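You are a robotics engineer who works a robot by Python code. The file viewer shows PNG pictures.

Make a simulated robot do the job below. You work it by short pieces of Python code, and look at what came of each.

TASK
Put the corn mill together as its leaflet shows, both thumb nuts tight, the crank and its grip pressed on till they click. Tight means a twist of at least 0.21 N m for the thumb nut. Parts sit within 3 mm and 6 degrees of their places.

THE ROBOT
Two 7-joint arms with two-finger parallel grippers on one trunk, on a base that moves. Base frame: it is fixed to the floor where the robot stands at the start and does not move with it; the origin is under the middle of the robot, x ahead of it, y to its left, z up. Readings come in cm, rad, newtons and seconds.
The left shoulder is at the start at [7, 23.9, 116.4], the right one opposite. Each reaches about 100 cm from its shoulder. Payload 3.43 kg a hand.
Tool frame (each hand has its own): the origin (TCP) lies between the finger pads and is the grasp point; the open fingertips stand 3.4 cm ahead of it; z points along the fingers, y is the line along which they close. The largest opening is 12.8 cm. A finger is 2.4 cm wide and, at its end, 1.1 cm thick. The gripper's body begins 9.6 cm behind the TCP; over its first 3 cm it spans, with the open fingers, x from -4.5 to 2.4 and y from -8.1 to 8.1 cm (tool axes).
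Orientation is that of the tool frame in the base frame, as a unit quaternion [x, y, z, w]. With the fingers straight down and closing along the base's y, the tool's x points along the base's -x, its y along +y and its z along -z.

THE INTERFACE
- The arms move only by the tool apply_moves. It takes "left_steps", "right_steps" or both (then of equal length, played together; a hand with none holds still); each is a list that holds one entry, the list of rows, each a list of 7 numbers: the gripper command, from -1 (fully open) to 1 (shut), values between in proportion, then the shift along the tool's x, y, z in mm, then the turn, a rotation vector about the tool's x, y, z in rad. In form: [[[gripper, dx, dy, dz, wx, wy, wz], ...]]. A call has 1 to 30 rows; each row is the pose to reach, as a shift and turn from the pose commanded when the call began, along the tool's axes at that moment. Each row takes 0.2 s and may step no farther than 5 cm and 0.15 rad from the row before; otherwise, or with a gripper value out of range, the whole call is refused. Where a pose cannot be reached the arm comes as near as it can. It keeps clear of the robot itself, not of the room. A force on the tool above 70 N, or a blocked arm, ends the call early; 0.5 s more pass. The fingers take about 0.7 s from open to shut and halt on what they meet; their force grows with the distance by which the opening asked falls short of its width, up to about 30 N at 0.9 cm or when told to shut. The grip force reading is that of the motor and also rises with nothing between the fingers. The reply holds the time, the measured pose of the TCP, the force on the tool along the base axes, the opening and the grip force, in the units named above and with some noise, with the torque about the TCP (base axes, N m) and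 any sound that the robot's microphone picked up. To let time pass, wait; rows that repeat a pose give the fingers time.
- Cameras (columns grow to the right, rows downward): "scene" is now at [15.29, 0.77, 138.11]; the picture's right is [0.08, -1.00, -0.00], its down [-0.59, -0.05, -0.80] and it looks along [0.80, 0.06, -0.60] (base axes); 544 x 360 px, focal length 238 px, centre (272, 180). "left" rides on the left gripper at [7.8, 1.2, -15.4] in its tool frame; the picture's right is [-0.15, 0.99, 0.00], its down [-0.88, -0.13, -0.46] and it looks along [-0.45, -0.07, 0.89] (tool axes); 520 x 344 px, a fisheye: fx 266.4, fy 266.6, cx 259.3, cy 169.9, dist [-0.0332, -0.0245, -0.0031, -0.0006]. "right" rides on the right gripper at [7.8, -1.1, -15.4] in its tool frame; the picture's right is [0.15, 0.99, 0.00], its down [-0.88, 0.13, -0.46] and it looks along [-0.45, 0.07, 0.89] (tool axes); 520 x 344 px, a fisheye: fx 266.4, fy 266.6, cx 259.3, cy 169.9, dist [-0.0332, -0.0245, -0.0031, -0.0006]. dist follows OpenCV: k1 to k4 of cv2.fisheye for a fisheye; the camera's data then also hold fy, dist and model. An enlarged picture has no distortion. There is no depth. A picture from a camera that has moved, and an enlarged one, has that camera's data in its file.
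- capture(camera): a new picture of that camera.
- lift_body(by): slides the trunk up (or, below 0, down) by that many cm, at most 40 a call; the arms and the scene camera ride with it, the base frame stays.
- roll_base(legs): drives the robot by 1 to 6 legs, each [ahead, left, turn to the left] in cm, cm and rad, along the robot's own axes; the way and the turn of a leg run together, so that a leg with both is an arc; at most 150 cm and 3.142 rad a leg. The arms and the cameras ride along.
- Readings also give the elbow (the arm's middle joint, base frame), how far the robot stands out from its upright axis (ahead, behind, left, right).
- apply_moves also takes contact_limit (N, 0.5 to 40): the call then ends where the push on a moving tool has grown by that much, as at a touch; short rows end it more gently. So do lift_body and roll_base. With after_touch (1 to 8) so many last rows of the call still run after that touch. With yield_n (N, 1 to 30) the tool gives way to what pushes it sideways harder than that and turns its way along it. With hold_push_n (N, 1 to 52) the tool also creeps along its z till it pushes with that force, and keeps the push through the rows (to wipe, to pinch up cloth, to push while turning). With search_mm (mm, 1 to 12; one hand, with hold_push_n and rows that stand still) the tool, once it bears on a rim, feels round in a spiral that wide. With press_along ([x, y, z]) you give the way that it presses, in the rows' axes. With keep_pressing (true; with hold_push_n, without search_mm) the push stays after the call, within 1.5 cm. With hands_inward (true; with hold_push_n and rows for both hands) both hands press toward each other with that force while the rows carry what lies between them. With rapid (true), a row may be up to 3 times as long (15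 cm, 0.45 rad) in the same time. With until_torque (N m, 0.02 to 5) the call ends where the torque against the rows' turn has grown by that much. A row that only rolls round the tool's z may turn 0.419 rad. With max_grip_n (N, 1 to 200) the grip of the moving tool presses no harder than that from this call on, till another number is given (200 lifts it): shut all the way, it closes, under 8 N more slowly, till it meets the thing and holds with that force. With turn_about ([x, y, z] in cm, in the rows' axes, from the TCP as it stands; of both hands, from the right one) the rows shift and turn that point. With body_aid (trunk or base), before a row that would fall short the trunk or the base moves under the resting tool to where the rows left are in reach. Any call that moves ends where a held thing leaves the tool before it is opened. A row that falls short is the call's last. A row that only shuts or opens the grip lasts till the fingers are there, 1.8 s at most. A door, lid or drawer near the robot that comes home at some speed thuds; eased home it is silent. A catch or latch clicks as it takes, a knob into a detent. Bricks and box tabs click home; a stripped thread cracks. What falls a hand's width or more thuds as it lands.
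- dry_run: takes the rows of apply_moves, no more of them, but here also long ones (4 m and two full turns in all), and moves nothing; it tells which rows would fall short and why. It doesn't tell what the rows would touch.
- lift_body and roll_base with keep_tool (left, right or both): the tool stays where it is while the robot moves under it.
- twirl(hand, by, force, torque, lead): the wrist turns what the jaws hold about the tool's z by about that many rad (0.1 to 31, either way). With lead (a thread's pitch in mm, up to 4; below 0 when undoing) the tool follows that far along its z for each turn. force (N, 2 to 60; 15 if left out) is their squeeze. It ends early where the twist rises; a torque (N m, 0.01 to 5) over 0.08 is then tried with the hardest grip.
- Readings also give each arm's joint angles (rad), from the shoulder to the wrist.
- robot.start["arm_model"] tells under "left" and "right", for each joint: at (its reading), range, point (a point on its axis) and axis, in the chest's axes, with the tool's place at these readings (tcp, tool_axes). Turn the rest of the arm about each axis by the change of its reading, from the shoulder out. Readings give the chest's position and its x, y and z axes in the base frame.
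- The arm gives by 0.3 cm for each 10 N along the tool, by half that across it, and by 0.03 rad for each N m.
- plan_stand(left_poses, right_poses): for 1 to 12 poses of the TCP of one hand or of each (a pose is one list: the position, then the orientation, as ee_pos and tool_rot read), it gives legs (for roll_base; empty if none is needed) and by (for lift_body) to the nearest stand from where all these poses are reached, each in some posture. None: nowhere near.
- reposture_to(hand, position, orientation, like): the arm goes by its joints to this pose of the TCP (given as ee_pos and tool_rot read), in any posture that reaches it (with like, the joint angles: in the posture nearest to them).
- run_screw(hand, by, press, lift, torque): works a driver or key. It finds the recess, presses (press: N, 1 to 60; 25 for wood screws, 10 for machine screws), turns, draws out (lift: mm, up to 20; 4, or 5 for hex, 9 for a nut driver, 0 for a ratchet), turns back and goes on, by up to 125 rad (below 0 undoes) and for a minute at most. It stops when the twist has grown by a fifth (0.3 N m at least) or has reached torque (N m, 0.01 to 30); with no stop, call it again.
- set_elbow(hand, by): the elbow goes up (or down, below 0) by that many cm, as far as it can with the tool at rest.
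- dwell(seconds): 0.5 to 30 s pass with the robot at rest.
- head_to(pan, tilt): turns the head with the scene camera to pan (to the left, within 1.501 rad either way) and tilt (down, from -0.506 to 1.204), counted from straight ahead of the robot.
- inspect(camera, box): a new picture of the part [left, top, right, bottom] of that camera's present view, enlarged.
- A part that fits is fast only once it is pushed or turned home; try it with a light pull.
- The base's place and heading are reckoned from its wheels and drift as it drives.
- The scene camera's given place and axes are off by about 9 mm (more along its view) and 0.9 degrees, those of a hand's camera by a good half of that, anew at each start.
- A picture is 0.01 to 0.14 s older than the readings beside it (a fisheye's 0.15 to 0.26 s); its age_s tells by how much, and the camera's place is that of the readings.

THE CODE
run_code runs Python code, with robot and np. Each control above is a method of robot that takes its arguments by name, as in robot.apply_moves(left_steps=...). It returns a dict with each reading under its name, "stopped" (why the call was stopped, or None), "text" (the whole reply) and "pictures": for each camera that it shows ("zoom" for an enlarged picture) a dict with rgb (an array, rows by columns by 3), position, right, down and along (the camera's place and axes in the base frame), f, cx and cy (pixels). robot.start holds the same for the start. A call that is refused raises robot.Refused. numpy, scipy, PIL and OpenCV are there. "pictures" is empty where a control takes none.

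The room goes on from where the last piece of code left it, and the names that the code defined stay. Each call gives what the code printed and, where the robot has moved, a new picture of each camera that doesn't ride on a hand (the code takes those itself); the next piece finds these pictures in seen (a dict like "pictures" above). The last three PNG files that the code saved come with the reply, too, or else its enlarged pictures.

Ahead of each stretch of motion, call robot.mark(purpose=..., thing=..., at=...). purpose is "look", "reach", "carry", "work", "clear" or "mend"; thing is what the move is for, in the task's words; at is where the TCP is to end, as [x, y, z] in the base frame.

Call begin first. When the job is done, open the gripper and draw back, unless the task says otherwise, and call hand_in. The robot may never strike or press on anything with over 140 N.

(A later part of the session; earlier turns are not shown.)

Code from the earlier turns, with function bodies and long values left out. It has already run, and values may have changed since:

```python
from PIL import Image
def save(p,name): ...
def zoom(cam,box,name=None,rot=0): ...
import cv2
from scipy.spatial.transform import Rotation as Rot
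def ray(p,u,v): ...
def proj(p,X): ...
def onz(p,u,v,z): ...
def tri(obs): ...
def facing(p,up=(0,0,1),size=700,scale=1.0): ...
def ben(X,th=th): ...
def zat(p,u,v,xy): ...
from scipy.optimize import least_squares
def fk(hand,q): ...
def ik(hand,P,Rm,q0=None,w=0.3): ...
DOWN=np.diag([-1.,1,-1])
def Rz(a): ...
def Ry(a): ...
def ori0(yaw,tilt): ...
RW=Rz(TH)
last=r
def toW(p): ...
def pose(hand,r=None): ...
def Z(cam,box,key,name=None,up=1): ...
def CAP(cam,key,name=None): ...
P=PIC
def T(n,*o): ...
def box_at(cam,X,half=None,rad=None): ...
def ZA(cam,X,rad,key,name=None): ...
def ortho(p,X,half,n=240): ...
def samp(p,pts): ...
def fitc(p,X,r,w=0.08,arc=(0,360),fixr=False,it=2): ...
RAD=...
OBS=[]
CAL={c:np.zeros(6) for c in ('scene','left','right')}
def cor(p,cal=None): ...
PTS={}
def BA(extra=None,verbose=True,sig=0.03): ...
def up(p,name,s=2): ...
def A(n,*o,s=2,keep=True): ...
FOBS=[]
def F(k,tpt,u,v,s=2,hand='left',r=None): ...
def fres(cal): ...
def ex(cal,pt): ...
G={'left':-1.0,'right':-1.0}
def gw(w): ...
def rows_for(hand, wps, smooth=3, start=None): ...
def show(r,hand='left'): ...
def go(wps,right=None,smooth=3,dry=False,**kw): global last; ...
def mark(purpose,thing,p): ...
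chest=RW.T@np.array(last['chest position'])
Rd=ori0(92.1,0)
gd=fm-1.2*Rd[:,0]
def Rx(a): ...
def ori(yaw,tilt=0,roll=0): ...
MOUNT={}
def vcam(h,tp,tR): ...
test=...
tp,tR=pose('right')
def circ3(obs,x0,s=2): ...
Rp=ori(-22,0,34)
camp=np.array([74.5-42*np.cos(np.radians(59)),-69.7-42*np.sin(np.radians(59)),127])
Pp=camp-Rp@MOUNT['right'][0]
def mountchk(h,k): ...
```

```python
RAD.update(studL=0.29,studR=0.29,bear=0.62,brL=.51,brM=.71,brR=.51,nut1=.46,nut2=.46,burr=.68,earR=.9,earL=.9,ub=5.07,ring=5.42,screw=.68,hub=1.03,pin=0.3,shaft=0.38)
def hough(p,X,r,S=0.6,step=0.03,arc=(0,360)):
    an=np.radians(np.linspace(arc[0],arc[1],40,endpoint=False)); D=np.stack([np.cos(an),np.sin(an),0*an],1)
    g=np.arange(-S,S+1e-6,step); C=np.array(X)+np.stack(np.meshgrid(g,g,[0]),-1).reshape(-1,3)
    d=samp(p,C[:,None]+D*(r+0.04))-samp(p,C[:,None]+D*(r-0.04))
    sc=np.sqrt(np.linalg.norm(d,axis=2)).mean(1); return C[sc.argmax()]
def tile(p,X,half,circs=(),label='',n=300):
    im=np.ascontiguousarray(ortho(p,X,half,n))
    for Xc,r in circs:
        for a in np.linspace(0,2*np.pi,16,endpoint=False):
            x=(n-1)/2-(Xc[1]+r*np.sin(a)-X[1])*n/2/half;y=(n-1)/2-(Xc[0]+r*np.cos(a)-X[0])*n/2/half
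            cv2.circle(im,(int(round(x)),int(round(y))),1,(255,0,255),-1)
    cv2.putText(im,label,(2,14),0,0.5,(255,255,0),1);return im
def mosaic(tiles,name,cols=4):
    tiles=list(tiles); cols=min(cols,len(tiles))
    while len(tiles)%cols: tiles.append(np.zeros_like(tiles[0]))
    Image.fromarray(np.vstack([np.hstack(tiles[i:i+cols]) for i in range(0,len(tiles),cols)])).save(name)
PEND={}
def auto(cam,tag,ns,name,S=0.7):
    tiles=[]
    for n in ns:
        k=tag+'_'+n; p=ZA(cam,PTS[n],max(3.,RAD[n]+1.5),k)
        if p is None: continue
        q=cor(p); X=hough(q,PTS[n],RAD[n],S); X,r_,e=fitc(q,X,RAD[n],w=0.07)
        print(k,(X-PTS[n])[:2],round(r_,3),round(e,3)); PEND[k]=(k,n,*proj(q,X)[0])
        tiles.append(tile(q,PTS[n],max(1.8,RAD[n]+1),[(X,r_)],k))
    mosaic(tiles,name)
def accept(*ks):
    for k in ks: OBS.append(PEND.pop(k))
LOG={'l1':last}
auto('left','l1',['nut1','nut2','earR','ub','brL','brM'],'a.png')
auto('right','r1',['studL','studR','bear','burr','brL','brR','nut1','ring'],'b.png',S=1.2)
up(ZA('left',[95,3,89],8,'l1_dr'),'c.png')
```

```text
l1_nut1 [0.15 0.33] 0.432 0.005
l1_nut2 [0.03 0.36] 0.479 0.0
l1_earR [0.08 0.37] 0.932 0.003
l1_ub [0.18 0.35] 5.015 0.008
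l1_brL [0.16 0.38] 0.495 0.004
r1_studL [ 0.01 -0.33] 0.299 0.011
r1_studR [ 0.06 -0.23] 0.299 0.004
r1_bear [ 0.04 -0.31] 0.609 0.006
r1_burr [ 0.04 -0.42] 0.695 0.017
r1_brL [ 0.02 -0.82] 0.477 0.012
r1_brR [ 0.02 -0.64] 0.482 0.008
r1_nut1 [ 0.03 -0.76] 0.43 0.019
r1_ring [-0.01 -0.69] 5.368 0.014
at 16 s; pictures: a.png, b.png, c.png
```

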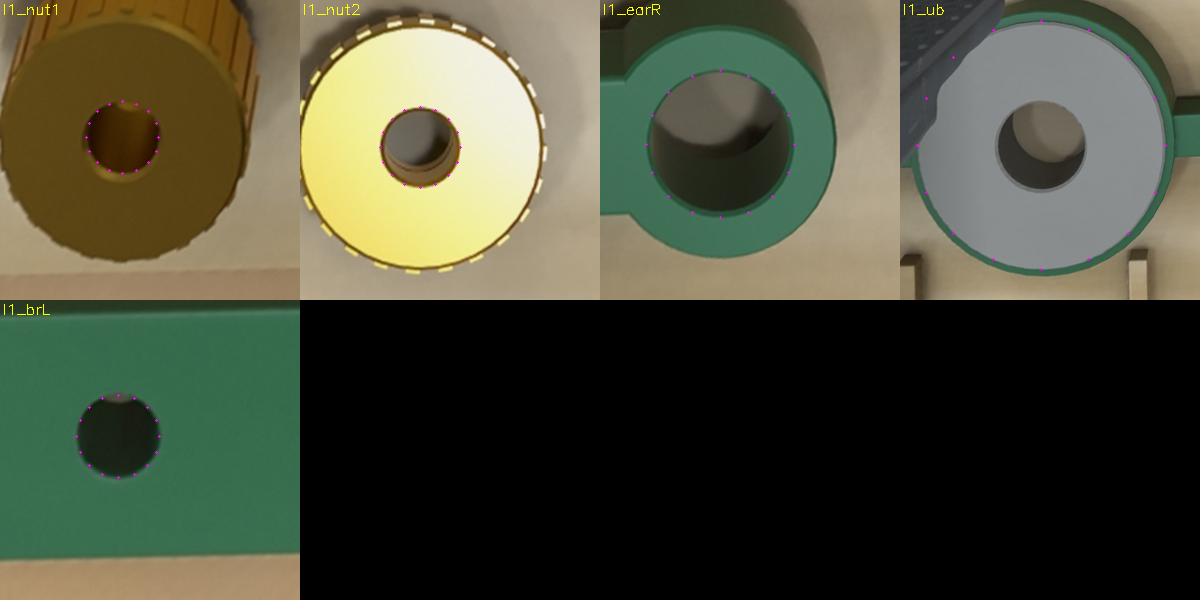

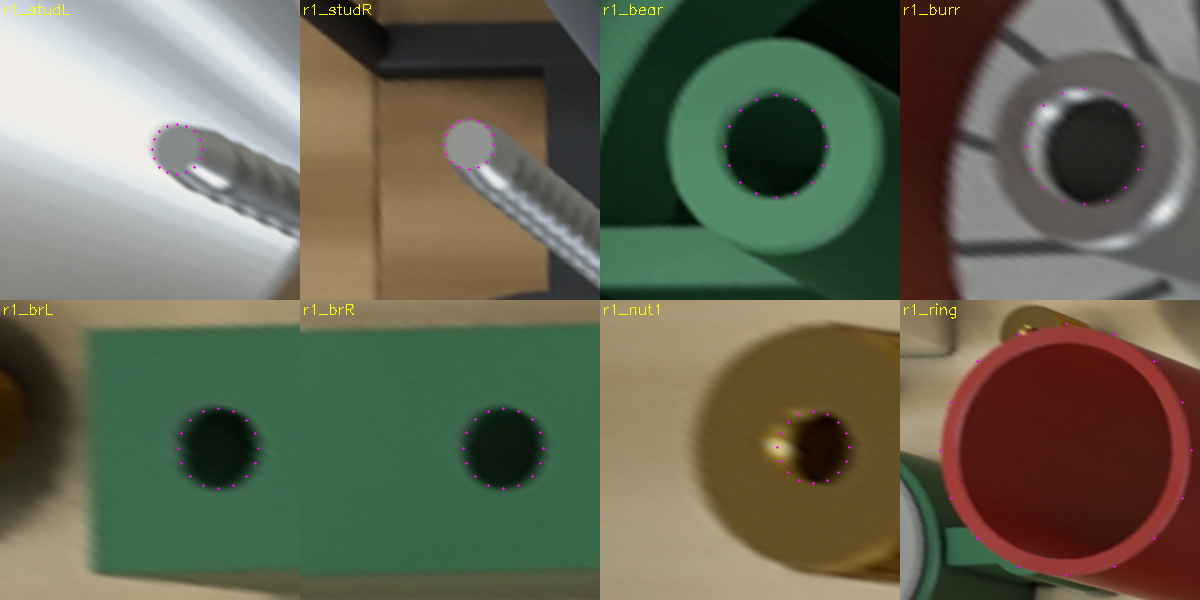

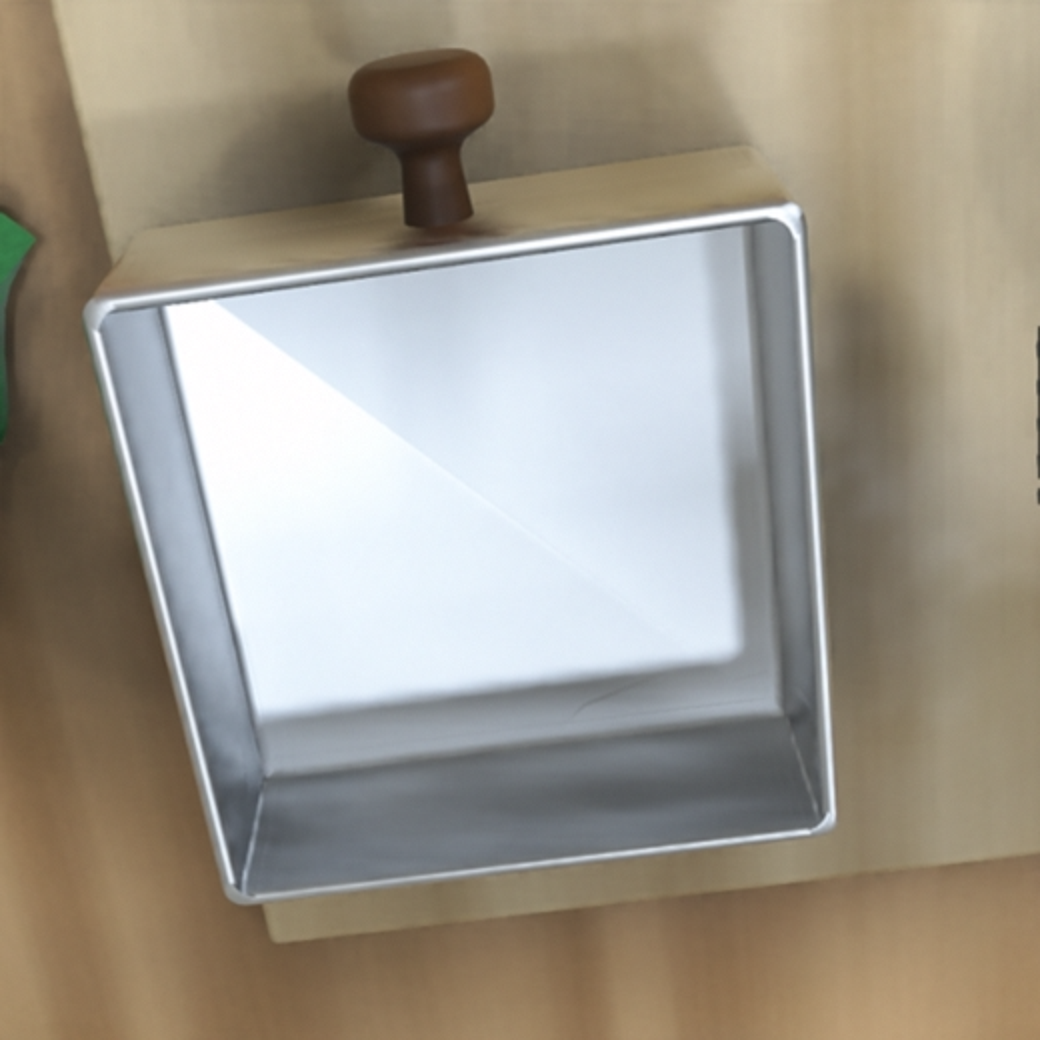

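```python
accept('l1_nut2','l1_earR','l1_ub','l1_brL','l1_nut1','r1_studL','r1_studR','r1_bear','r1_brL','r1_brR','r1_ring','r1_burr')
def O(k,n,u,v,s=2): OBS.append((k,n,(u+.5)/s-.5,(v+.5)/s-.5))
O('l1_dr','drFF',82,304);O('l1_dr','drFN',805,202);O('l1_dr','drBN',837,831);O('l1_dr','drBF',226,906)
def view(k): return k.split('_')[0]
VOFF={}
def cor(p,cal=None):
    c=(cal or CAL)[p['cam']]+VOFF.get(p.get('view'),0); A_=np.stack([p['right'],p['down'],p['along']],1)
    B=A_@Rot.from_rotvec(c[3:6]).as_matrix(); q=dict(p)
    q['position']=p['position']+A_@c[:3]; q['right'],q['down'],q['along']=B.T; return q
def BA(vs=(0.02,0.0003),fing=0.15,sig=0.03,pr=('bear','studL','studR')):
    for k,p in P.items(): p['view']=view(k)
    ns=sorted({o[1] for o in OBS}); cams=['scene','left','right']; vw=sorted({view(o[0]) for o in OBS}|{view(o[0]) for o in FOBS})
    al=[(k,u,v) for k,n,u,v in OBS]+[(k,u,v) for k,X,u,v in FOBS]
    Ao=np.array([np.stack([P[k]['right'],P[k]['down'],P[k]['along']],1) for k,u,v in al]); Oo=np.array([P[k]['position'] for k,u,v in al])
    dc=np.array([[(u-P[k]['cx'])/P[k]['f'],(v-P[k]['cy'])/P[k]['f'],1] for k,u,v in al]); dc/=np.linalg.norm(dc,axis=1)[:,None]
    ci=np.array([cams.index(P[k]['cam']) for k,u,v in al]); vi=np.array([vw.index(view(k)) for k,u,v in al]); ni=np.array([ns.index(o[1]) for o in OBS])
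    FX=np.array([o[1] for o in FOBS]); fg=[('R' if o[0][0]=='r' and o[0][1]=='0' else 'L')+view(o[0])[1:] for o in FOBS]; fgs=sorted(set(fg)); fi=np.array([fgs.index(g) for g in fg])
    n1=18+6*len(vw); n2=n1+3*len(fgs)
    x0=np.r_[np.concatenate([CAL[c] for c in cams]),np.zeros(n2-18),np.concatenate([PTS[n] for n in ns])]
    def f(x):
        cal=x[:18].reshape(3,6);vo=x[18:n1].reshape(-1,6);fo=x[n1:n2].reshape(-1,3);X=x[n2:].reshape(-1,3);pt=dict(zip(ns,X))
        c=cal[ci]+vo[vi]; d=np.einsum('nij,nj->ni',Ao,Rot.from_rotvec(c[:,3:]).apply(dc)); d/=np.linalg.norm(d,axis=1)[:,None]; o=Oo+np.einsum('nij,nj->ni',Ao,c[:,:3])
        w=np.vstack([X[ni],FX+fo[fi]])-o; res=[((w-d*(w*d).sum(1)[:,None])/sig).ravel()]
        res+=[(cal/np.outer([1,.6,.6],[.5,.5,.8,.01,.01,.01])).ravel(),(vo/np.repeat(vs,3)).ravel(),fo.ravel()/fing]
        L=lambda a,b:np.linalg.norm(pt[a]-pt[b])
        res.append([(pt[a][2]-pt[b][2])/0.02 for a,b in [('studL','studR'),('brL','brM'),('brM','brR'),('nut1','nut2'),('earL','earR')]]+[(L('studL','studR')-L('brL','brR'))/.02,(L('studL','studR')-L('earL','earR'))/.02])
        res+=[((pt['studL']+pt['studR'])/2-pt['bear'])[:2]/.02,(pt['shaft']-pt['collar'])[:2]/0.05]
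        return np.concatenate(res)
    s=least_squares(f,x0,loss='soft_l1',f_scale=2,x_scale='jac');x=s.x
    CAL.update(zip(cams,x[:18].reshape(3,6)));VOFF.update(zip(vw,x[18:n1].reshape(-1,6)));PTS.update(zip(ns,x[n2:].reshape(-1,3)))
    sd=np.sqrt(np.diag(np.linalg.pinv(s.jac.T@s.jac)));e=np.linalg.norm(s.fun[:3*len(al)].reshape(-1,3),axis=1)*sig
    for i,c in enumerate(cams): print(c,CAL[c][:3],np.degrees(CAL[c][3:]),'sd',sd[6*i:6*i+3],np.degrees(sd[6*i+3:6*i+6]))
    for j,v in enumerate(vw): print(' ',v,VOFF[v][:3],np.degrees(VOFF[v][3:]),'rms',round(float(np.sqrt((e[vi==j]**2).mean())),3))
    print(' finger offs',dict(zip(fgs,x[n1:n2].reshape(-1,3))),'cost',round(s.cost,1),'span',np.linalg.norm(PTS['studL']-PTS['studR']))
    for n in pr: i=ns.index(n);print(' ',n,PTS[n],'sd',sd[n2+3*i:n2+3*i+3])
BA(fing=3,pr=('bear','studL','studR','drFN','drFF','drBN','drBF','drFNb'))
BA(pr=('bear','studL','studR','drFN','drFF','drBN','drBF','drFNb'))
def fkW(h,r):
    p,Rm,_=fk(h,r[h+'_joint angles']);C=np.array(r['chest axes']).T
    return RW.T@(np.array(r['chest position'])+C@p),RW.T@C@Rm
print(fkW('left',last)[0],pose('left')[0])
```

```text
scene [0.09 0.47 0.19] [-0.26  0.25 -0.55] sd [0.1  0.11 0.13] [0.07 0.08 0.07]
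left [0.28 0.15 0.3 ] [-0.3   0.39  0.39] sd [0.06 0.08 0.12] [0.07 0.06 0.08]
right [0.57 0.25 0.67] [-0.11 -0.6   0.47] sd [0.09 0.1  0.16] [0.05 0.07 0.08]
  l0 [-0.  0. -0.] [-0.   -0.    0.01] rms 0.03
  l1 [ 0. -0.  0.] [-0.    0.   -0.01] rms 0.036
  r0 [-0.    0.01  0.01] [-0.01 -0.01 -0.01] rms 0.033
  r1 [ 0.   -0.01 -0.  ] [0.01 0.01 0.01] rms 0.021
  s0 [0. 0. 0.] [-0.  0. -0.] rms 0.03
 finger offs {'L0': array([-0.22,  0.02,  0.03]), 'R0': array([-0.15,  0.24,  0.23])} cost 68.6 span 17.946348065316965
  bear [ 74.52 -69.67  94.61] sd [0.09 0.06 0.11]
  studL [ 74.43 -60.7  108.42] sd [0.08 0.06 0.11]
  studR [ 74.61 -78.64 108.43] sd [0.11 0.07 0.11]
  drFN [89.82 -1.85 90.11] sd [0.05 0.06 0.14]
  drFF [100.47  -1.55  90.18] sd [0.06 0.07 0.15]
  drBN [89.61  9.   90.14] sd [0.06 0.07 0.15]
  drBF [100.32   9.41  90.  ] sd [0.08 0.11 0.18]
  drFNb [89.76 -1.97 86.03] sd [0.06 0.08 0.16]
scene [0.17 0.49 0.26] [-0.27  0.19 -0.58] sd [0.09 0.1  0.09] [0.07 0.07 0.06]
left [0.27 0.16 0.38] [-0.29  0.43  0.34] sd [0.06 0.07 0.08] [0.07 0.06 0.07]
right [0.48 0.29 0.8 ] [-0.09 -0.53  0.43] sd [0.09 0.09 0.11] [0.05 0.06 0.06]
  l0 [-0.    0.01  0.  ] [-0.   -0.    0.01] rms 0.03
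  l1 [ 0.   -0.01  0.  ] [ 0.    0.   -0.01] rms 0.037
  r0 [-0.    0.01  0.01] [-0.01 -0.01 -0.01] rms 0.033
  r1 [ 0.   -0.01 -0.  ] [0.01 0.01 0.01] rms 0.02
  s0 [0. 0. 0.] [-0.  0. -0.] rms 0.031
 finger offs {'L0': array([-0.18,  0.01, -0.05]), 'R0': array([-0.04,  0.2 ,  0.12])} cost 71.1 span 17.951232918525815
  bear [ 74.59 -69.69  94.52] sd [0.07 0.06 0.08]
  studL [ 74.49 -60.71 108.33] sd [0.06 0.05 0.08]
  studR [ 74.69 -78.66 108.34] sd [0.08 0.06 0.08]
  drFN [89.82 -1.82 90.03] sd [0.05 0.06 0.11]
  drFF [100.48  -1.51  90.11] sd [0.06 0.07 0.12]
  drBN [89.61  9.03 90.07] sd [0.05 0.07 0.12]
  drBF [100.31   9.44  89.93] sd [0.08 0.11 0.16]
  drFNb [89.76 -1.94 85.96] sd [0.06 0.08 0.13]
[ 94.84  -0.79 101.36] [ 95.07  -0.68 101.12]
at 16 s; pictures: none, as the robot has not moved
```

```python
A('cloth',('l1_dr',38,238),('l0_dr',120,950),('r0_dr',100,708),keep=False)
A('knob',('l1_dr',421,98),('l0_dr',138,742),('s0_dr',833,232),('r0_dr',230,565),keep=False)
MLOG=[(np.array([7.67,1.27,-15.28]),MOUNT['left'][1]),MOUNT['left']]
def camtool(log=True):
    p=toW(robot.capture(camera='left')['pictures']['left']);tp,tR=pose('left');A_=np.stack([p['right'],p['down'],p['along']],1)
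    if log: MLOG.append((tR.T@(p['position']-tp),tR.T@A_))
    Rm=Rot.from_matrix(A_@MR.T).as_matrix();return p['position']-Rm@MP,Rm
MP,MR=MOUNT['left'];camtool()
MP=np.mean([m[0] for m in MLOG],0);MR=Rot.from_matrix([m[1] for m in MLOG]).mean().as_matrix();print(MP,camtool(False)[0])
fm=(PTS['drFN']+PTS['drFF'])/2; Rd=ori(91.5); gd=fm-1.25*Rd[:,0]; gd[2]=90.4
go([dict(p=[gd[0],gd[1],96],R=Rd,g=gw(12.0),v=3.5),dict(p=gd,v=2.5)],smooth=2)
print(camtool()[0],gd)
CAP('left','l2','a.png');
```

```text
cloth [102.08  -1.75  85.94] [0.07, 0.07, 0.01]
knob [95.2  -3.55 88.14] [0.01, 0.02, 0.0, 0.01]
[  7.68   1.18 -15.24] [ 95.07  -0.58 101.13]
t=17.5 left p=[94.98 -0.49 90.51] yaw/tilt/roll=[91.93 -0.06  0.1 ] F=[-0.2  -0.68  0.3 ] T=[-0.01 -0.04  0.  ] w=12.04 gf=0.1 q=[ 1.4   0.69 -1.69  0.54 -1.44  1.33 -1.7 ] stop=None
    left joints allow a turn about the tool's z of : [1.222, -4.712]
[95.06 -0.62 90.61] [95.12 -0.41 90.4 ]
at 17 s; pictures: scene, a.png
```

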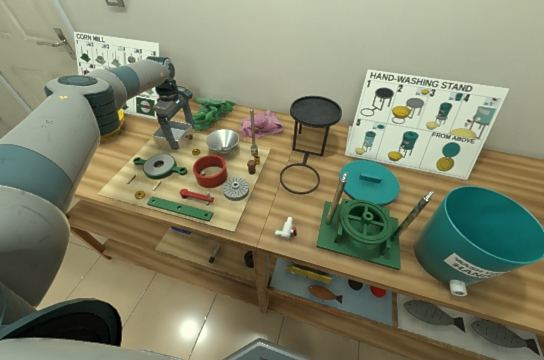

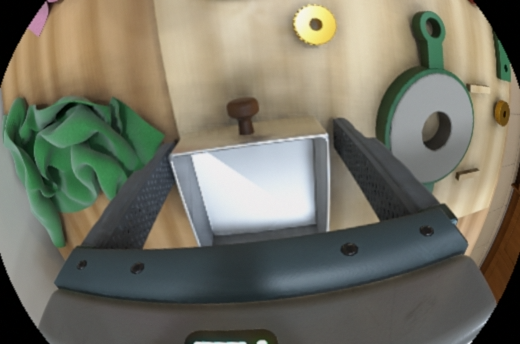

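```python
def grip(g,n=1,**kw):
    global last
    last=robot.apply_moves(left_steps=[[[float(g),0,0,0,0,0,0]]*n],**kw);G['left']=g;show(last);return last
def show(r,hand='left'):
    p,Rm=pose(hand,r); F_=RW.T@np.array(r[hand+'_contact_force']);Tq=RW.T@np.array(r[hand+'_torque'])
    print(f"t={r['time_s']} {hand} p={p} ytr={ytr(Rm)} F={F_} T={Tq} w={r[hand+'_gripper_width']} gf={r[hand+'_gripper_force']} q={np.array(r[hand+'_joint angles'])} chestz={r['chest position'][2]} stop={r['stopped']}")
    std=set(robot.start.keys())
    for k in r:
        if k not in std and k!='taken' and 'joints allow' not in k: print('   ',k,':',r[k])
def ytr(Rm):
    e=Rot.from_matrix(Rm@DOWN.T).as_euler('ZYX',degrees=True);return np.array([e[0],-e[1],e[2]])
grip(1)
print(last['text'])
cp,cR=camtool();print(cp,ytr(cR))
auto('left','l3',['nut1','nut2','earR','ub'],'b.png',S=0.3)
up(ZA('left',[95,0,89],7.5,'l3_dr'),'a.png')
```

```text
t=18.4 left p=[95.05 -0.4  90.5 ] ytr=[91.93  0.06 -0.1 ] F=[ 0.51 -0.57  0.7 ] T=[-0.06 -0.1  -0.04] w=10.77 gf=30.4 q=[ 1.4   0.69 -1.69  0.54 -1.44  1.33 -1.7 ] chestz=128.18 stop=None
    left_mean force : [0.3, -0.11, 0.19]
    right_mean force : [-0.1, 0.19, 0.23]
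time_s: 18.4
left_ee_pos: [86.33, 39.78, 90.5]
left_tool_rot: [0.852, -0.523, 0.0, -0.001]
left_contact_force: [0.7, -0.3, 0.7]
left_mean force: [0.3, -0.11, 0.19]
left_torque: [-0.01, -0.11, -0.04]
left_gripper_width: 10.77
left_gripper_force: 30.4
left_joint angles: [1.395, 0.693, -1.689, 0.539, -1.44, 1.33, -1.698]
left_elbow: [60.43, 18.5, 121.95]
right_ee_pos: [99.71, -63.64, 115.05]
right_tool_rot: [-0.026, 0.956, 0.292, -0.008]
right_contact_force: [-0.2, 0.3, -0.4]
right_mean force: [-0.1, 0.19, 0.23]
right_torque: [0.0, 0.02, 0.01]
right_gripper_width: 12.82
right_gripper_force: 0.1
right_joint angles: [1.403, 1.674, -1.223, 2.149, -1.07, 1.258, -2.311]
right_elbow: [77.44, -101.58, 129.58]
left joints allow a turn about the tool's z of: [1.222, -4.712]
trunk travel left (down, up): [-76.3, 17.7]
robot x, y, heading: [43.87, -43.32, 0.434]
stands out: [80.8, 29.9, 61.8, 74.1]
chest position: [44.18, -43.21, 128.18]
chest axes: [[0.9067, 0.4218, -0.0034], [-0.4218, 0.9067, 0.0004], [0.0032, 0.001, 1.0]]
head pan, tilt: [0.3, 0.852]
[95.12 -0.62 90.6 ] [91.89  0.06 -0.15]
l3_nut1 [ 0.15 -0.18] 0.425 0.004
l3_nut2 [ 0.09 -0.15] 0.485 0.0
l3_earR [ 0.15 -0.14] 0.902 0.009
l3_ub [ 0.14 -0.21] 5.056 0.014
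at 18 s; pictures: scene, b.png, a.png
```

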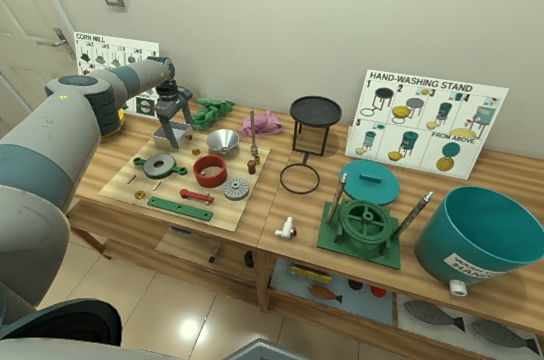

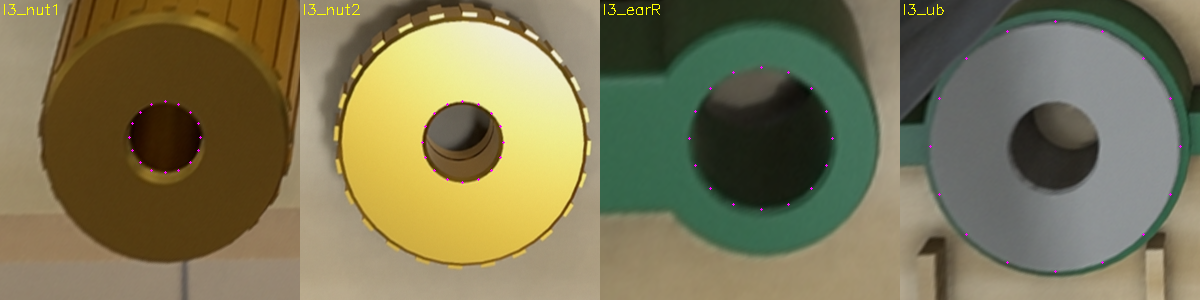

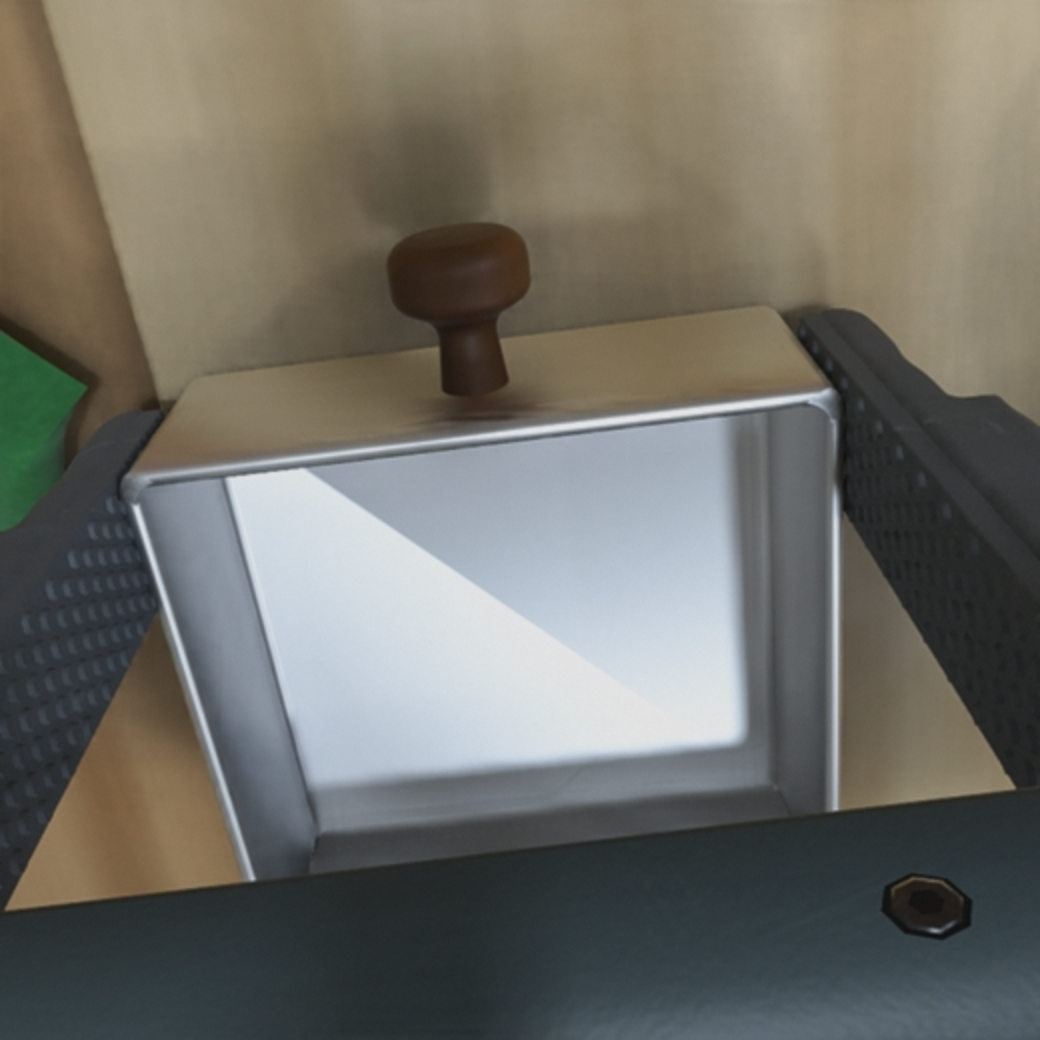

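```python
accept('l3_nut2','l3_earR','l3_ub','l3_nut1')
BA(vs=(0.08,0.001),fing=0.1,pr=('bear','studL','studR','wLi','wRi','plFL','plFR','wLob','bwL','bwR','drFNb'))
MY=np.degrees(np.arctan2(PTS['studR'][0]-PTS['studL'][0],PTS['studL'][1]-PTS['studR'][1]));print('mill yaw',MY)
def M(du,dv,z):
    x=PTS['bear']+Rz(np.radians(MY))@np.array([du,dv,0.]);x[2]=z;return x
p0,R0_=pose('left')
wp=[dict(p=p0+[0,0,6],v=2.5),dict(p=p0+[-4,-2,10],v=3.5),dict(p=[60,-42,101],R=ori(22)),dict(p=M(-19,3,97),R=ori(MY)),dict(p=M(-18.5,0,94.5),v=3),dict(p=M(-17.5,0,91.7),v=2)]
go(wp,dry=True);
```

```text
scene [0.25 0.48 0.36] [-0.2   0.2  -0.58] sd [0.12 0.12 0.12] [0.1  0.09 0.09]
left [0.2  0.18 0.36] [-0.32  0.45  0.31] sd [0.08 0.09 0.1 ] [0.09 0.07 0.08]
right [0.44 0.3  0.84] [-0.16 -0.53  0.44] sd [0.12 0.1  0.11] [0.08 0.08 0.08]
  l0 [-0.01  0.04  0.07] [-0.02 -0.01  0.06] rms 0.029
  l1 [-0.03 -0.1  -0.03] [ 0.01  0.01 -0.06] rms 0.032
  l3 [ 0.06  0.06 -0.03] [-0.01  0.01  0.01] rms 0.01
  r0 [0.02 0.01 0.02] [-0.02 -0.04 -0.03] rms 0.032
  r1 [ 0.    0.01 -0.  ] [0.02 0.03 0.04] rms 0.013
  s0 [0.01 0.01 0.  ] [-0.    0.   -0.01] rms 0.03
 finger offs {'L0': array([-0.11, -0.06, -0.06]), 'R0': array([0.02, 0.18, 0.09])} cost 68.5 span 17.932568226079283
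  bear [ 74.68 -69.72  94.54] sd [0.08 0.08 0.1 ]
  studL [ 74.58 -60.75 108.33] sd [0.07 0.07 0.09]
  studR [ 74.78 -78.68 108.34] sd [0.08 0.09 0.09]
  wLi [ 68.9  -64.16  91.53] sd [0.08 0.08 0.11]
  wRi [ 69.01 -75.4   91.54] sd [0.08 0.09 0.12]
  plFL [ 66.75 -58.88  86.04] sd [0.08 0.07 0.13]
  plFR [ 66.91 -80.65  86.28] sd [0.09 0.1  0.14]
  wLob [ 68.89 -63.27  86.49] sd [0.08 0.08 0.12]
  bwL [ 80.23 -64.1   91.48] sd [0.09 0.08 0.12]
  bwR [ 80.31 -75.23  91.61] sd [0.11 0.09 0.16]
  drFNb [89.85 -2.05 86.02] sd [0.1  0.11 0.14]
mill yaw 0.6365713656456257
rows [27] every row is in reach
at 18 s; pictures: scene
```

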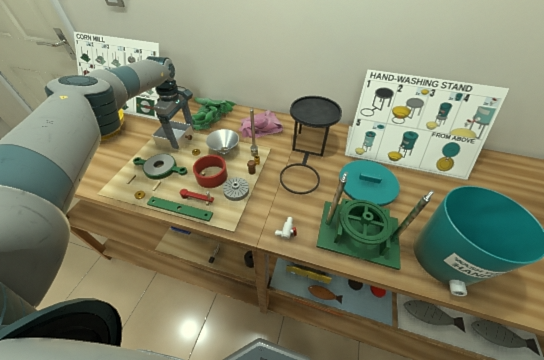

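```python
mark('carry','drawer',M(-7.4,0,91.0))
go(wp)
cp,cR=camtool();print(cp,ytr(cR),M(-17.5,0,91.7))
up(ZA('scene',M(-8,0,89),10,'s4_d'),'a.png');up(ZA('right',M(-8,0,89),11,'r4_d'),'b.png');up(Z('left',[150,80,370,260],'l4_d'),'c.png')
```

```text
t=24.9 left p=[ 56.97 -70.06  91.66] ytr=[ 0.56 -0.45  0.1 ] F=[ 1.07  0.16 -2.3 ] T=[0.03 0.06 0.01] w=10.77 gf=29.9 q=[ 1.42 -0.05 -1.81  2.   -1.8   1.42 -1.05] chestz=128.28 stop=None
[ 56.8  -69.85  91.69] [ 0.55 -0.35  0.22] [ 57.18 -69.91  91.7 ]
at 25 s; pictures: scene, a.png, b.png, c.png
```

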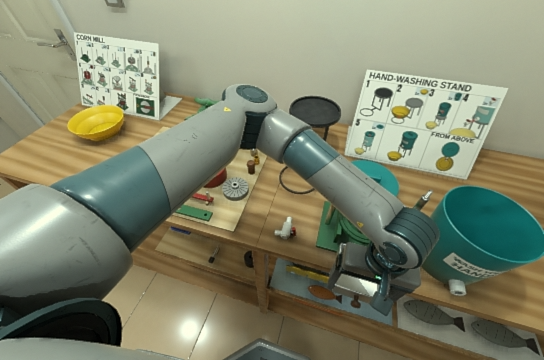

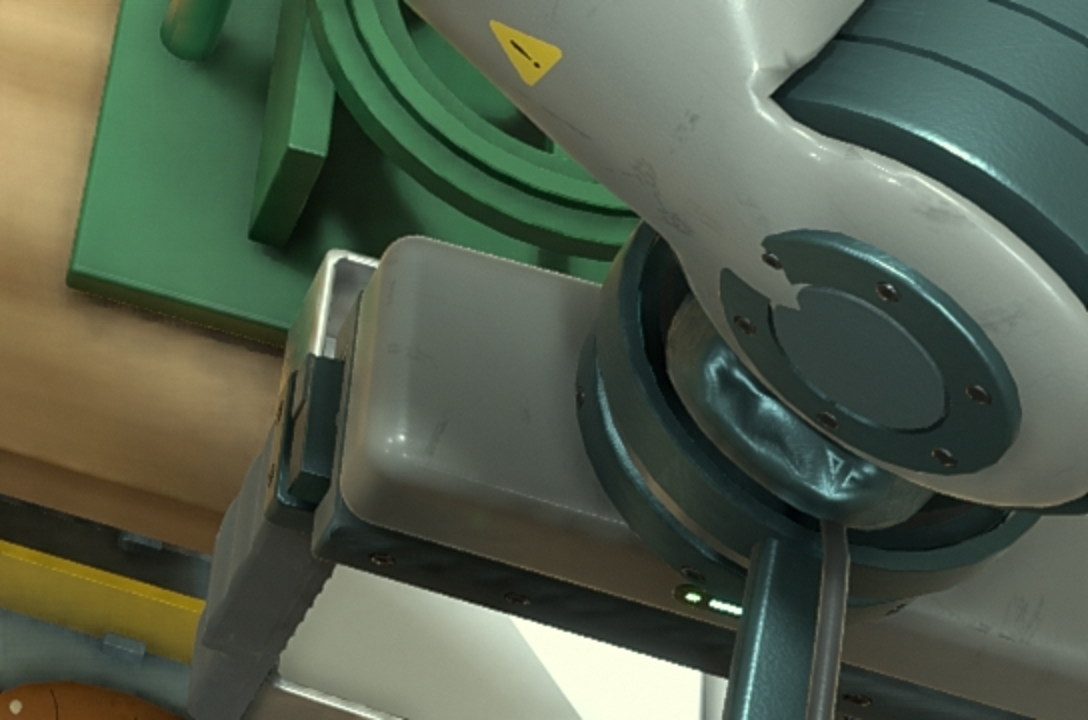

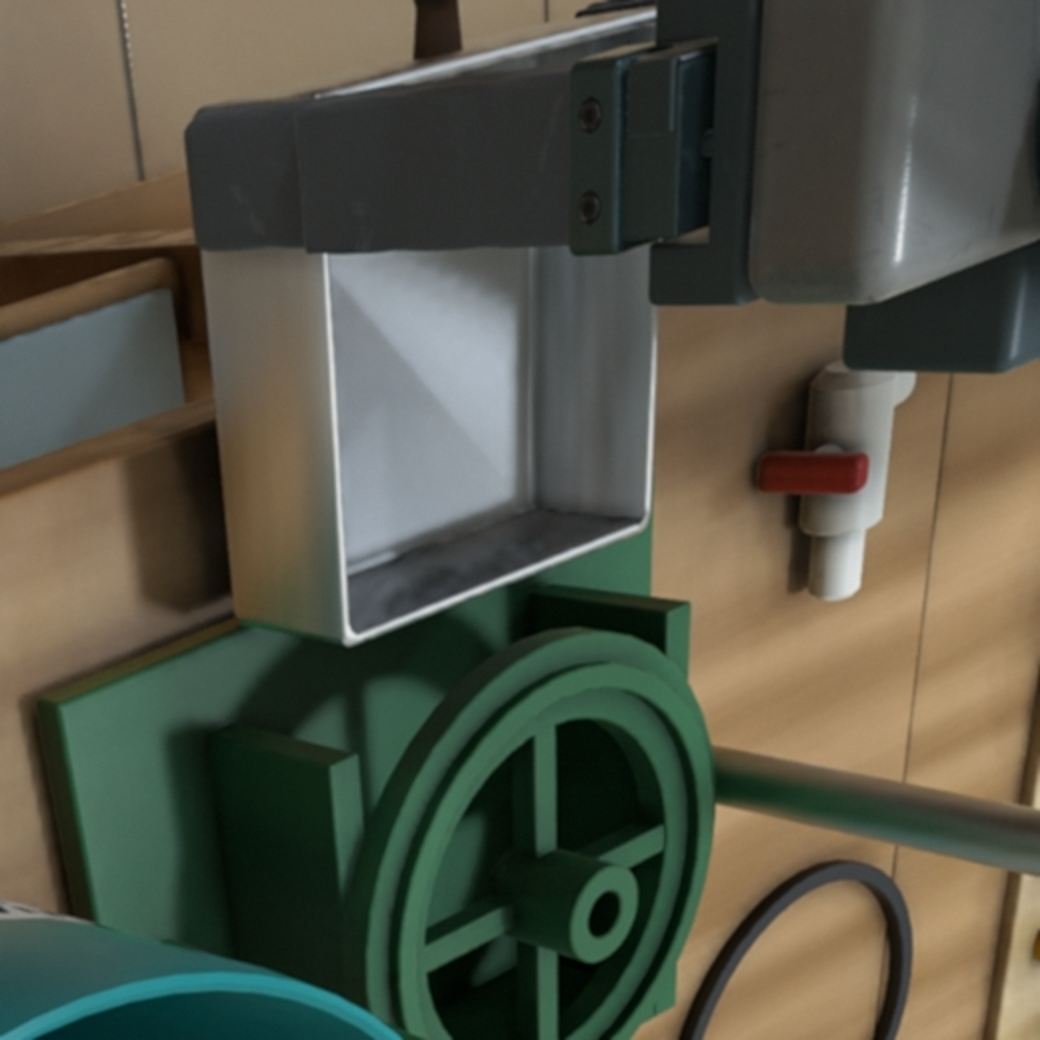

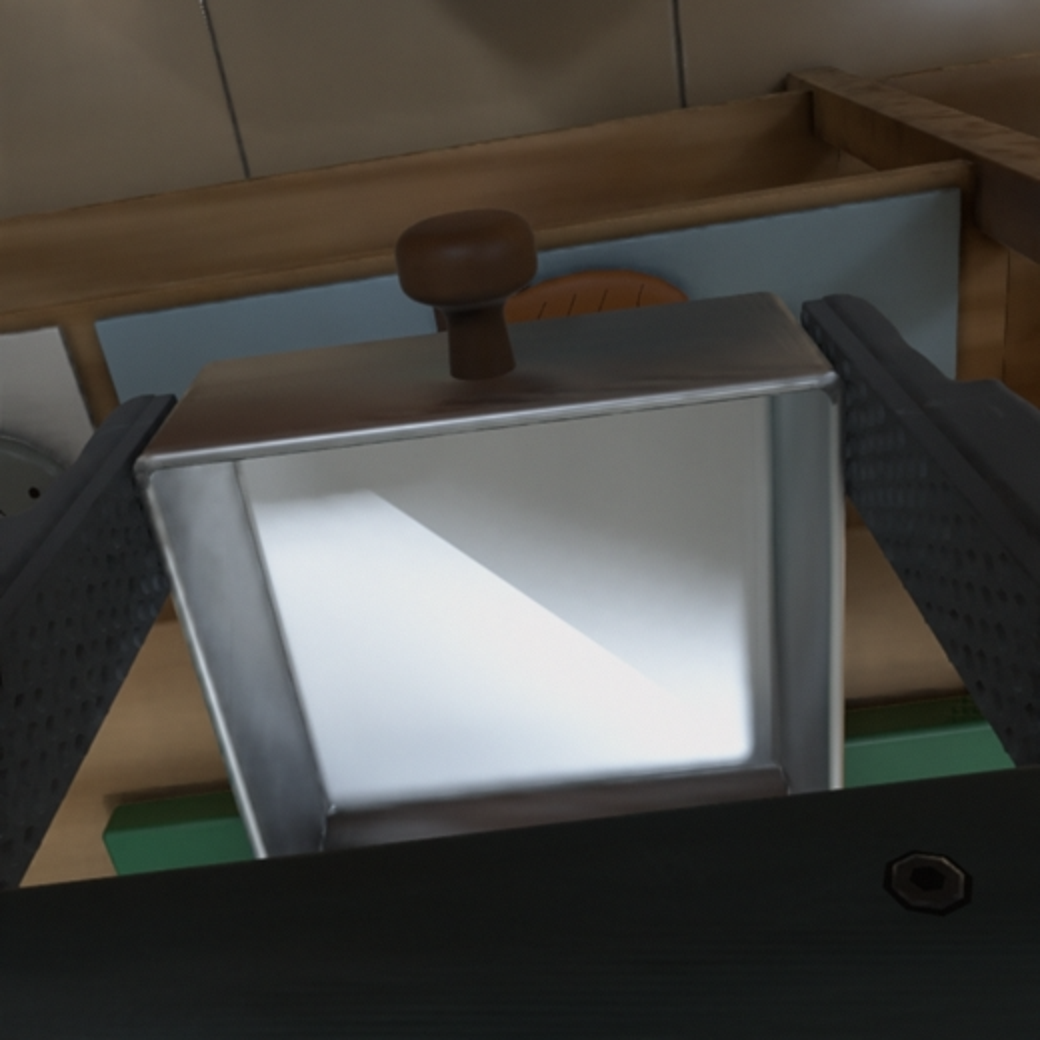

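```python
def fixview(tag,obs,s=2,vs=(0.12,0.002)):
    # obs: (pic,name or point,u,v) in s-times pixels; pending auto fits of this tag are used too
    for k,p in P.items(): p['view']=view(k)
    oo=[(k,PTS[n] if isinstance(n,str) else np.array(n),(u+.5)/s-.5,(v+.5)/s-.5) for k,n,u,v in obs]+[(k,PTS[n],u,v) for k,n,u,v in PEND.values() if view(k)==tag]
    def f(x):
        VOFF[tag]=x;res=[]
        for k,X,u,v in oo:
            o,d=ray(cor(P[k]),u,v);w=X-o;res+=list((w-d*(w@d))/0.02)
        return np.r_[res,x/np.repeat(vs,3)]
    e0=np.linalg.norm(f(np.zeros(6))[:-6].reshape(-1,3),axis=1)*.02
    r=least_squares(f,np.zeros(6),loss='soft_l1',f_scale=2,x_scale=np.repeat(vs,3));e=np.linalg.norm(f(r.x)[:-6].reshape(-1,3),axis=1)*.02
    print(tag,'before',e0,'after',e,'off',r.x[:3],np.degrees(r.x[3:]))
_Z=Z
def Z(cam,box,key,name=None):
    p=_Z(cam,box,key,name);p['view']=view(key);return p
auto('right','r4',['studL','studR','bear'],'a.png',S=0.4)
fixview('r4',[('r4_d','wLo',691,604),('r4_d','wLi',667,613),('r4_d','wRi',357,755),('r4_d','wRo',331,767),('r4_d','plFR',56,704)])
fixview('s4',[('s4_d','wLo',288,146),('s4_d','wLi',326,155),('s4_d','plFL',68,270)])
X=A('bl',('s4_d',325,246),('r4_d',652,530),keep=False)
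def inM(X): 
    d=Rz(-np.radians(MY))@(np.array(X)-PTS['bear']);d[2]=X[2];return d
print(inM(X),inM(onz(cor(P['r4_d']),172.3,323.3,X[2])),inM(PTS['wLi']),inM(PTS['wRi']))
print('plate z',zat(cor(P['r4_d']),212/2,733/2,PTS['wRo']),zat(cor(P['s4_d']),248/2,238/2,PTS['wLo']))
```

```text
r4_studL [0.09 0.02] 0.303 0.013
r4_studR [ 0.07 -0.04] 0.301 0.003
r4_bear [ 0.03 -0.05] 0.613 0.007
r4 before [0.09 0.03 0.06 0.05 0.1  0.07 0.08 0.06] after [0.06 0.01 0.02 0.06 0.07 0.02 0.   0.01] off [ 0.06 -0.07  0.08] [-0.02  0.02 -0.1 ]
s4 before [0.04 0.03 0.04] after [0.01 0.03 0.01] off [0.01 0.03 0.06] [-0.01  0.02 -0.  ]
bl [ 66.69 -64.51  91.19] [0.06, 0.06]
[-7.94  5.3  91.19] [-8.22 -5.44 91.19] [-5.72  5.62 91.53] [-5.74 -5.61 91.54]
plate z (np.float64(86.74), 0.08) (np.float64(86.42), 0.01)
at 25 s; pictures: a.png
```

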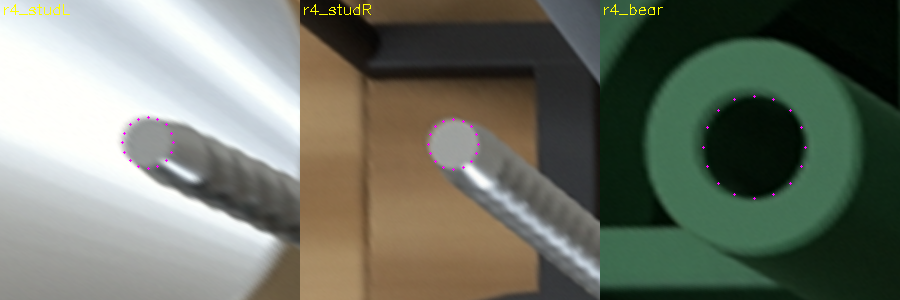

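```python
RM=Rz(np.radians(MY))
p0,R0_=pose('left')
go([dict(p=p0+RM@[1.5,0.07,-0.3],R=ori(MY),v=0.8),dict(p=p0+RM@[10.3,0.07,-0.35],v=1.0),dict(p=p0+RM@[10.3,0.07,-0.7],v=0.2)],smooth=1,contact_limit=4)
up(ZA('right',M(-5,0,89),11,'r5_d'),'b.png');CAP('left','l5','a.png');
```

```text
t=29.8 left p=[ 67.13 -69.81  91.12] ytr=[ 0.56  0.2  -0.16] F=[-0.22  1.43  2.7 ] T=[-0.1   0.1  -0.02] w=10.77 gf=29.9 q=[ 1.44  0.01 -1.8   1.76 -1.76  1.37 -1.34] chestz=128.29 stop=None
at 30 s; pictures: scene, b.png, a.png
```

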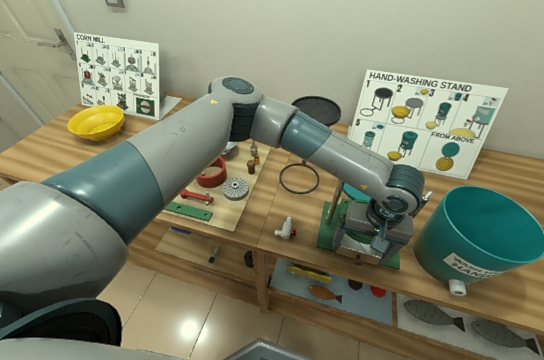

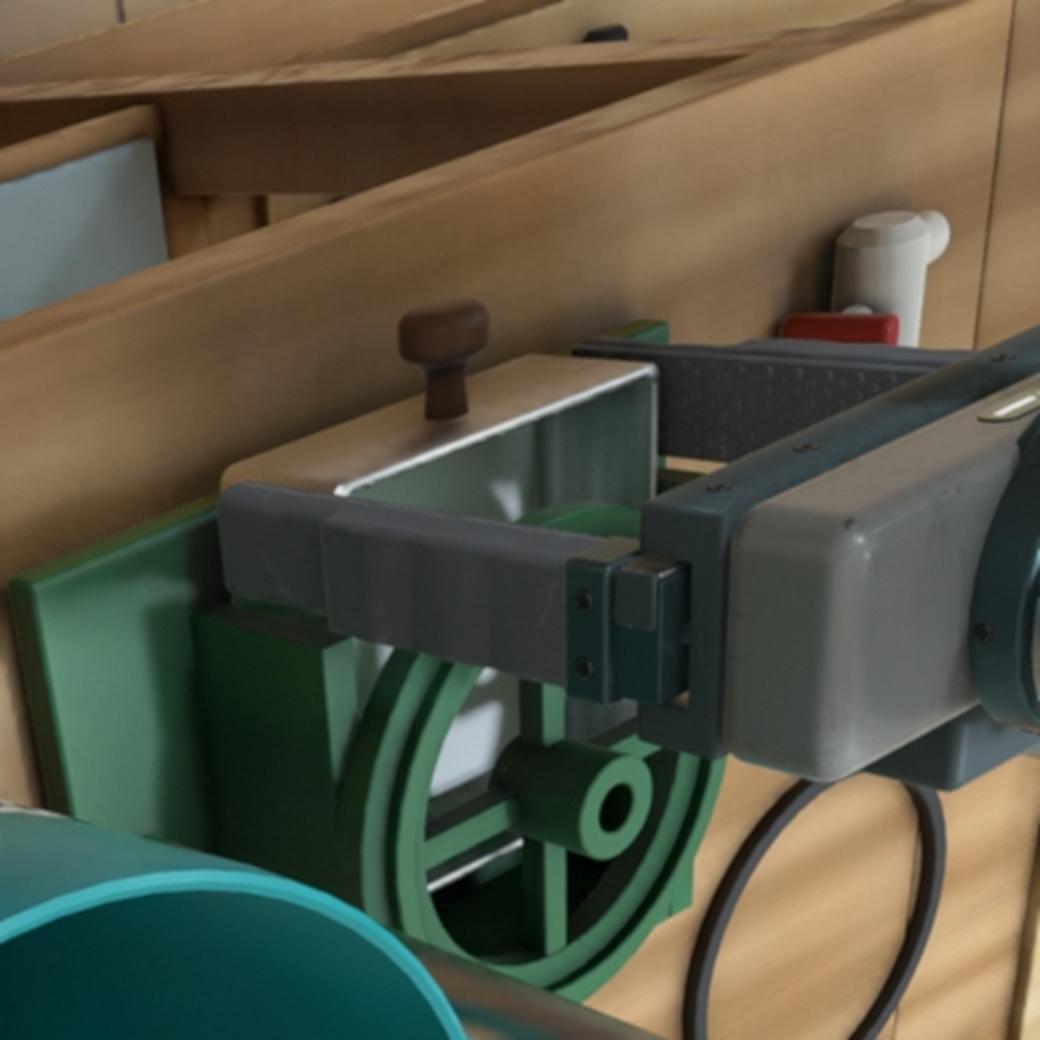

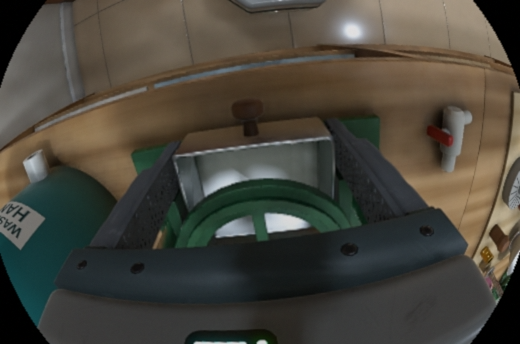

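```python
p0,R0_=pose('left')
mark('work','drawer',p0+RM@[-1.45,0,0])
go([dict(g=gw(12.0),n=2.5),dict(p=p0+RM@[-3.2,0,0],v=2),dict(p=p0+RM@[-5.5,0,0],g=gw(6),n=2),dict(g=gw(0.1),n=2)],smooth=1)
p1,_=pose('left')
go([dict(p=p0+RM@[-2.2,0,-0.1],v=0.5),dict(p=p0+RM@[-1.45,0,-0.1],v=0.25)],smooth=1,contact_limit=5)
up(ZA('right',M(-5,0,89),9,'r6_d'),'b.png');up(ZA('left',M(-5.5,0,90),8,'l6_d'),'a.png')
```

```text
t=32.3 left p=[ 61.62 -69.66  90.83] ytr=[0.42 0.5  0.12] F=[-0.1   0.27 -0.2 ] T=[-0.04 -0.01  0.05] w=10.76 gf=30.4 q=[ 1.42 -0.02 -1.81  1.9  -1.8   1.4  -1.18] chestz=128.28 stop=None
    left_mean force : [0.35, 0.45, 0.27]
    right_mean force : [0.06, 0.36, 0.22]
t=34.9 left p=[ 65.66 -69.81  90.98] ytr=[0.67 0.25 0.06] F=[ 0.39  2.02 -2.1 ] T=[-0.02  0.06  0.19] w=10.76 gf=30.5 q=[ 1.44 -0.   -1.8   1.79 -1.76  1.38 -1.3 ] chestz=128.28 stop=None
at 35 s; pictures: scene, b.png, a.png
```

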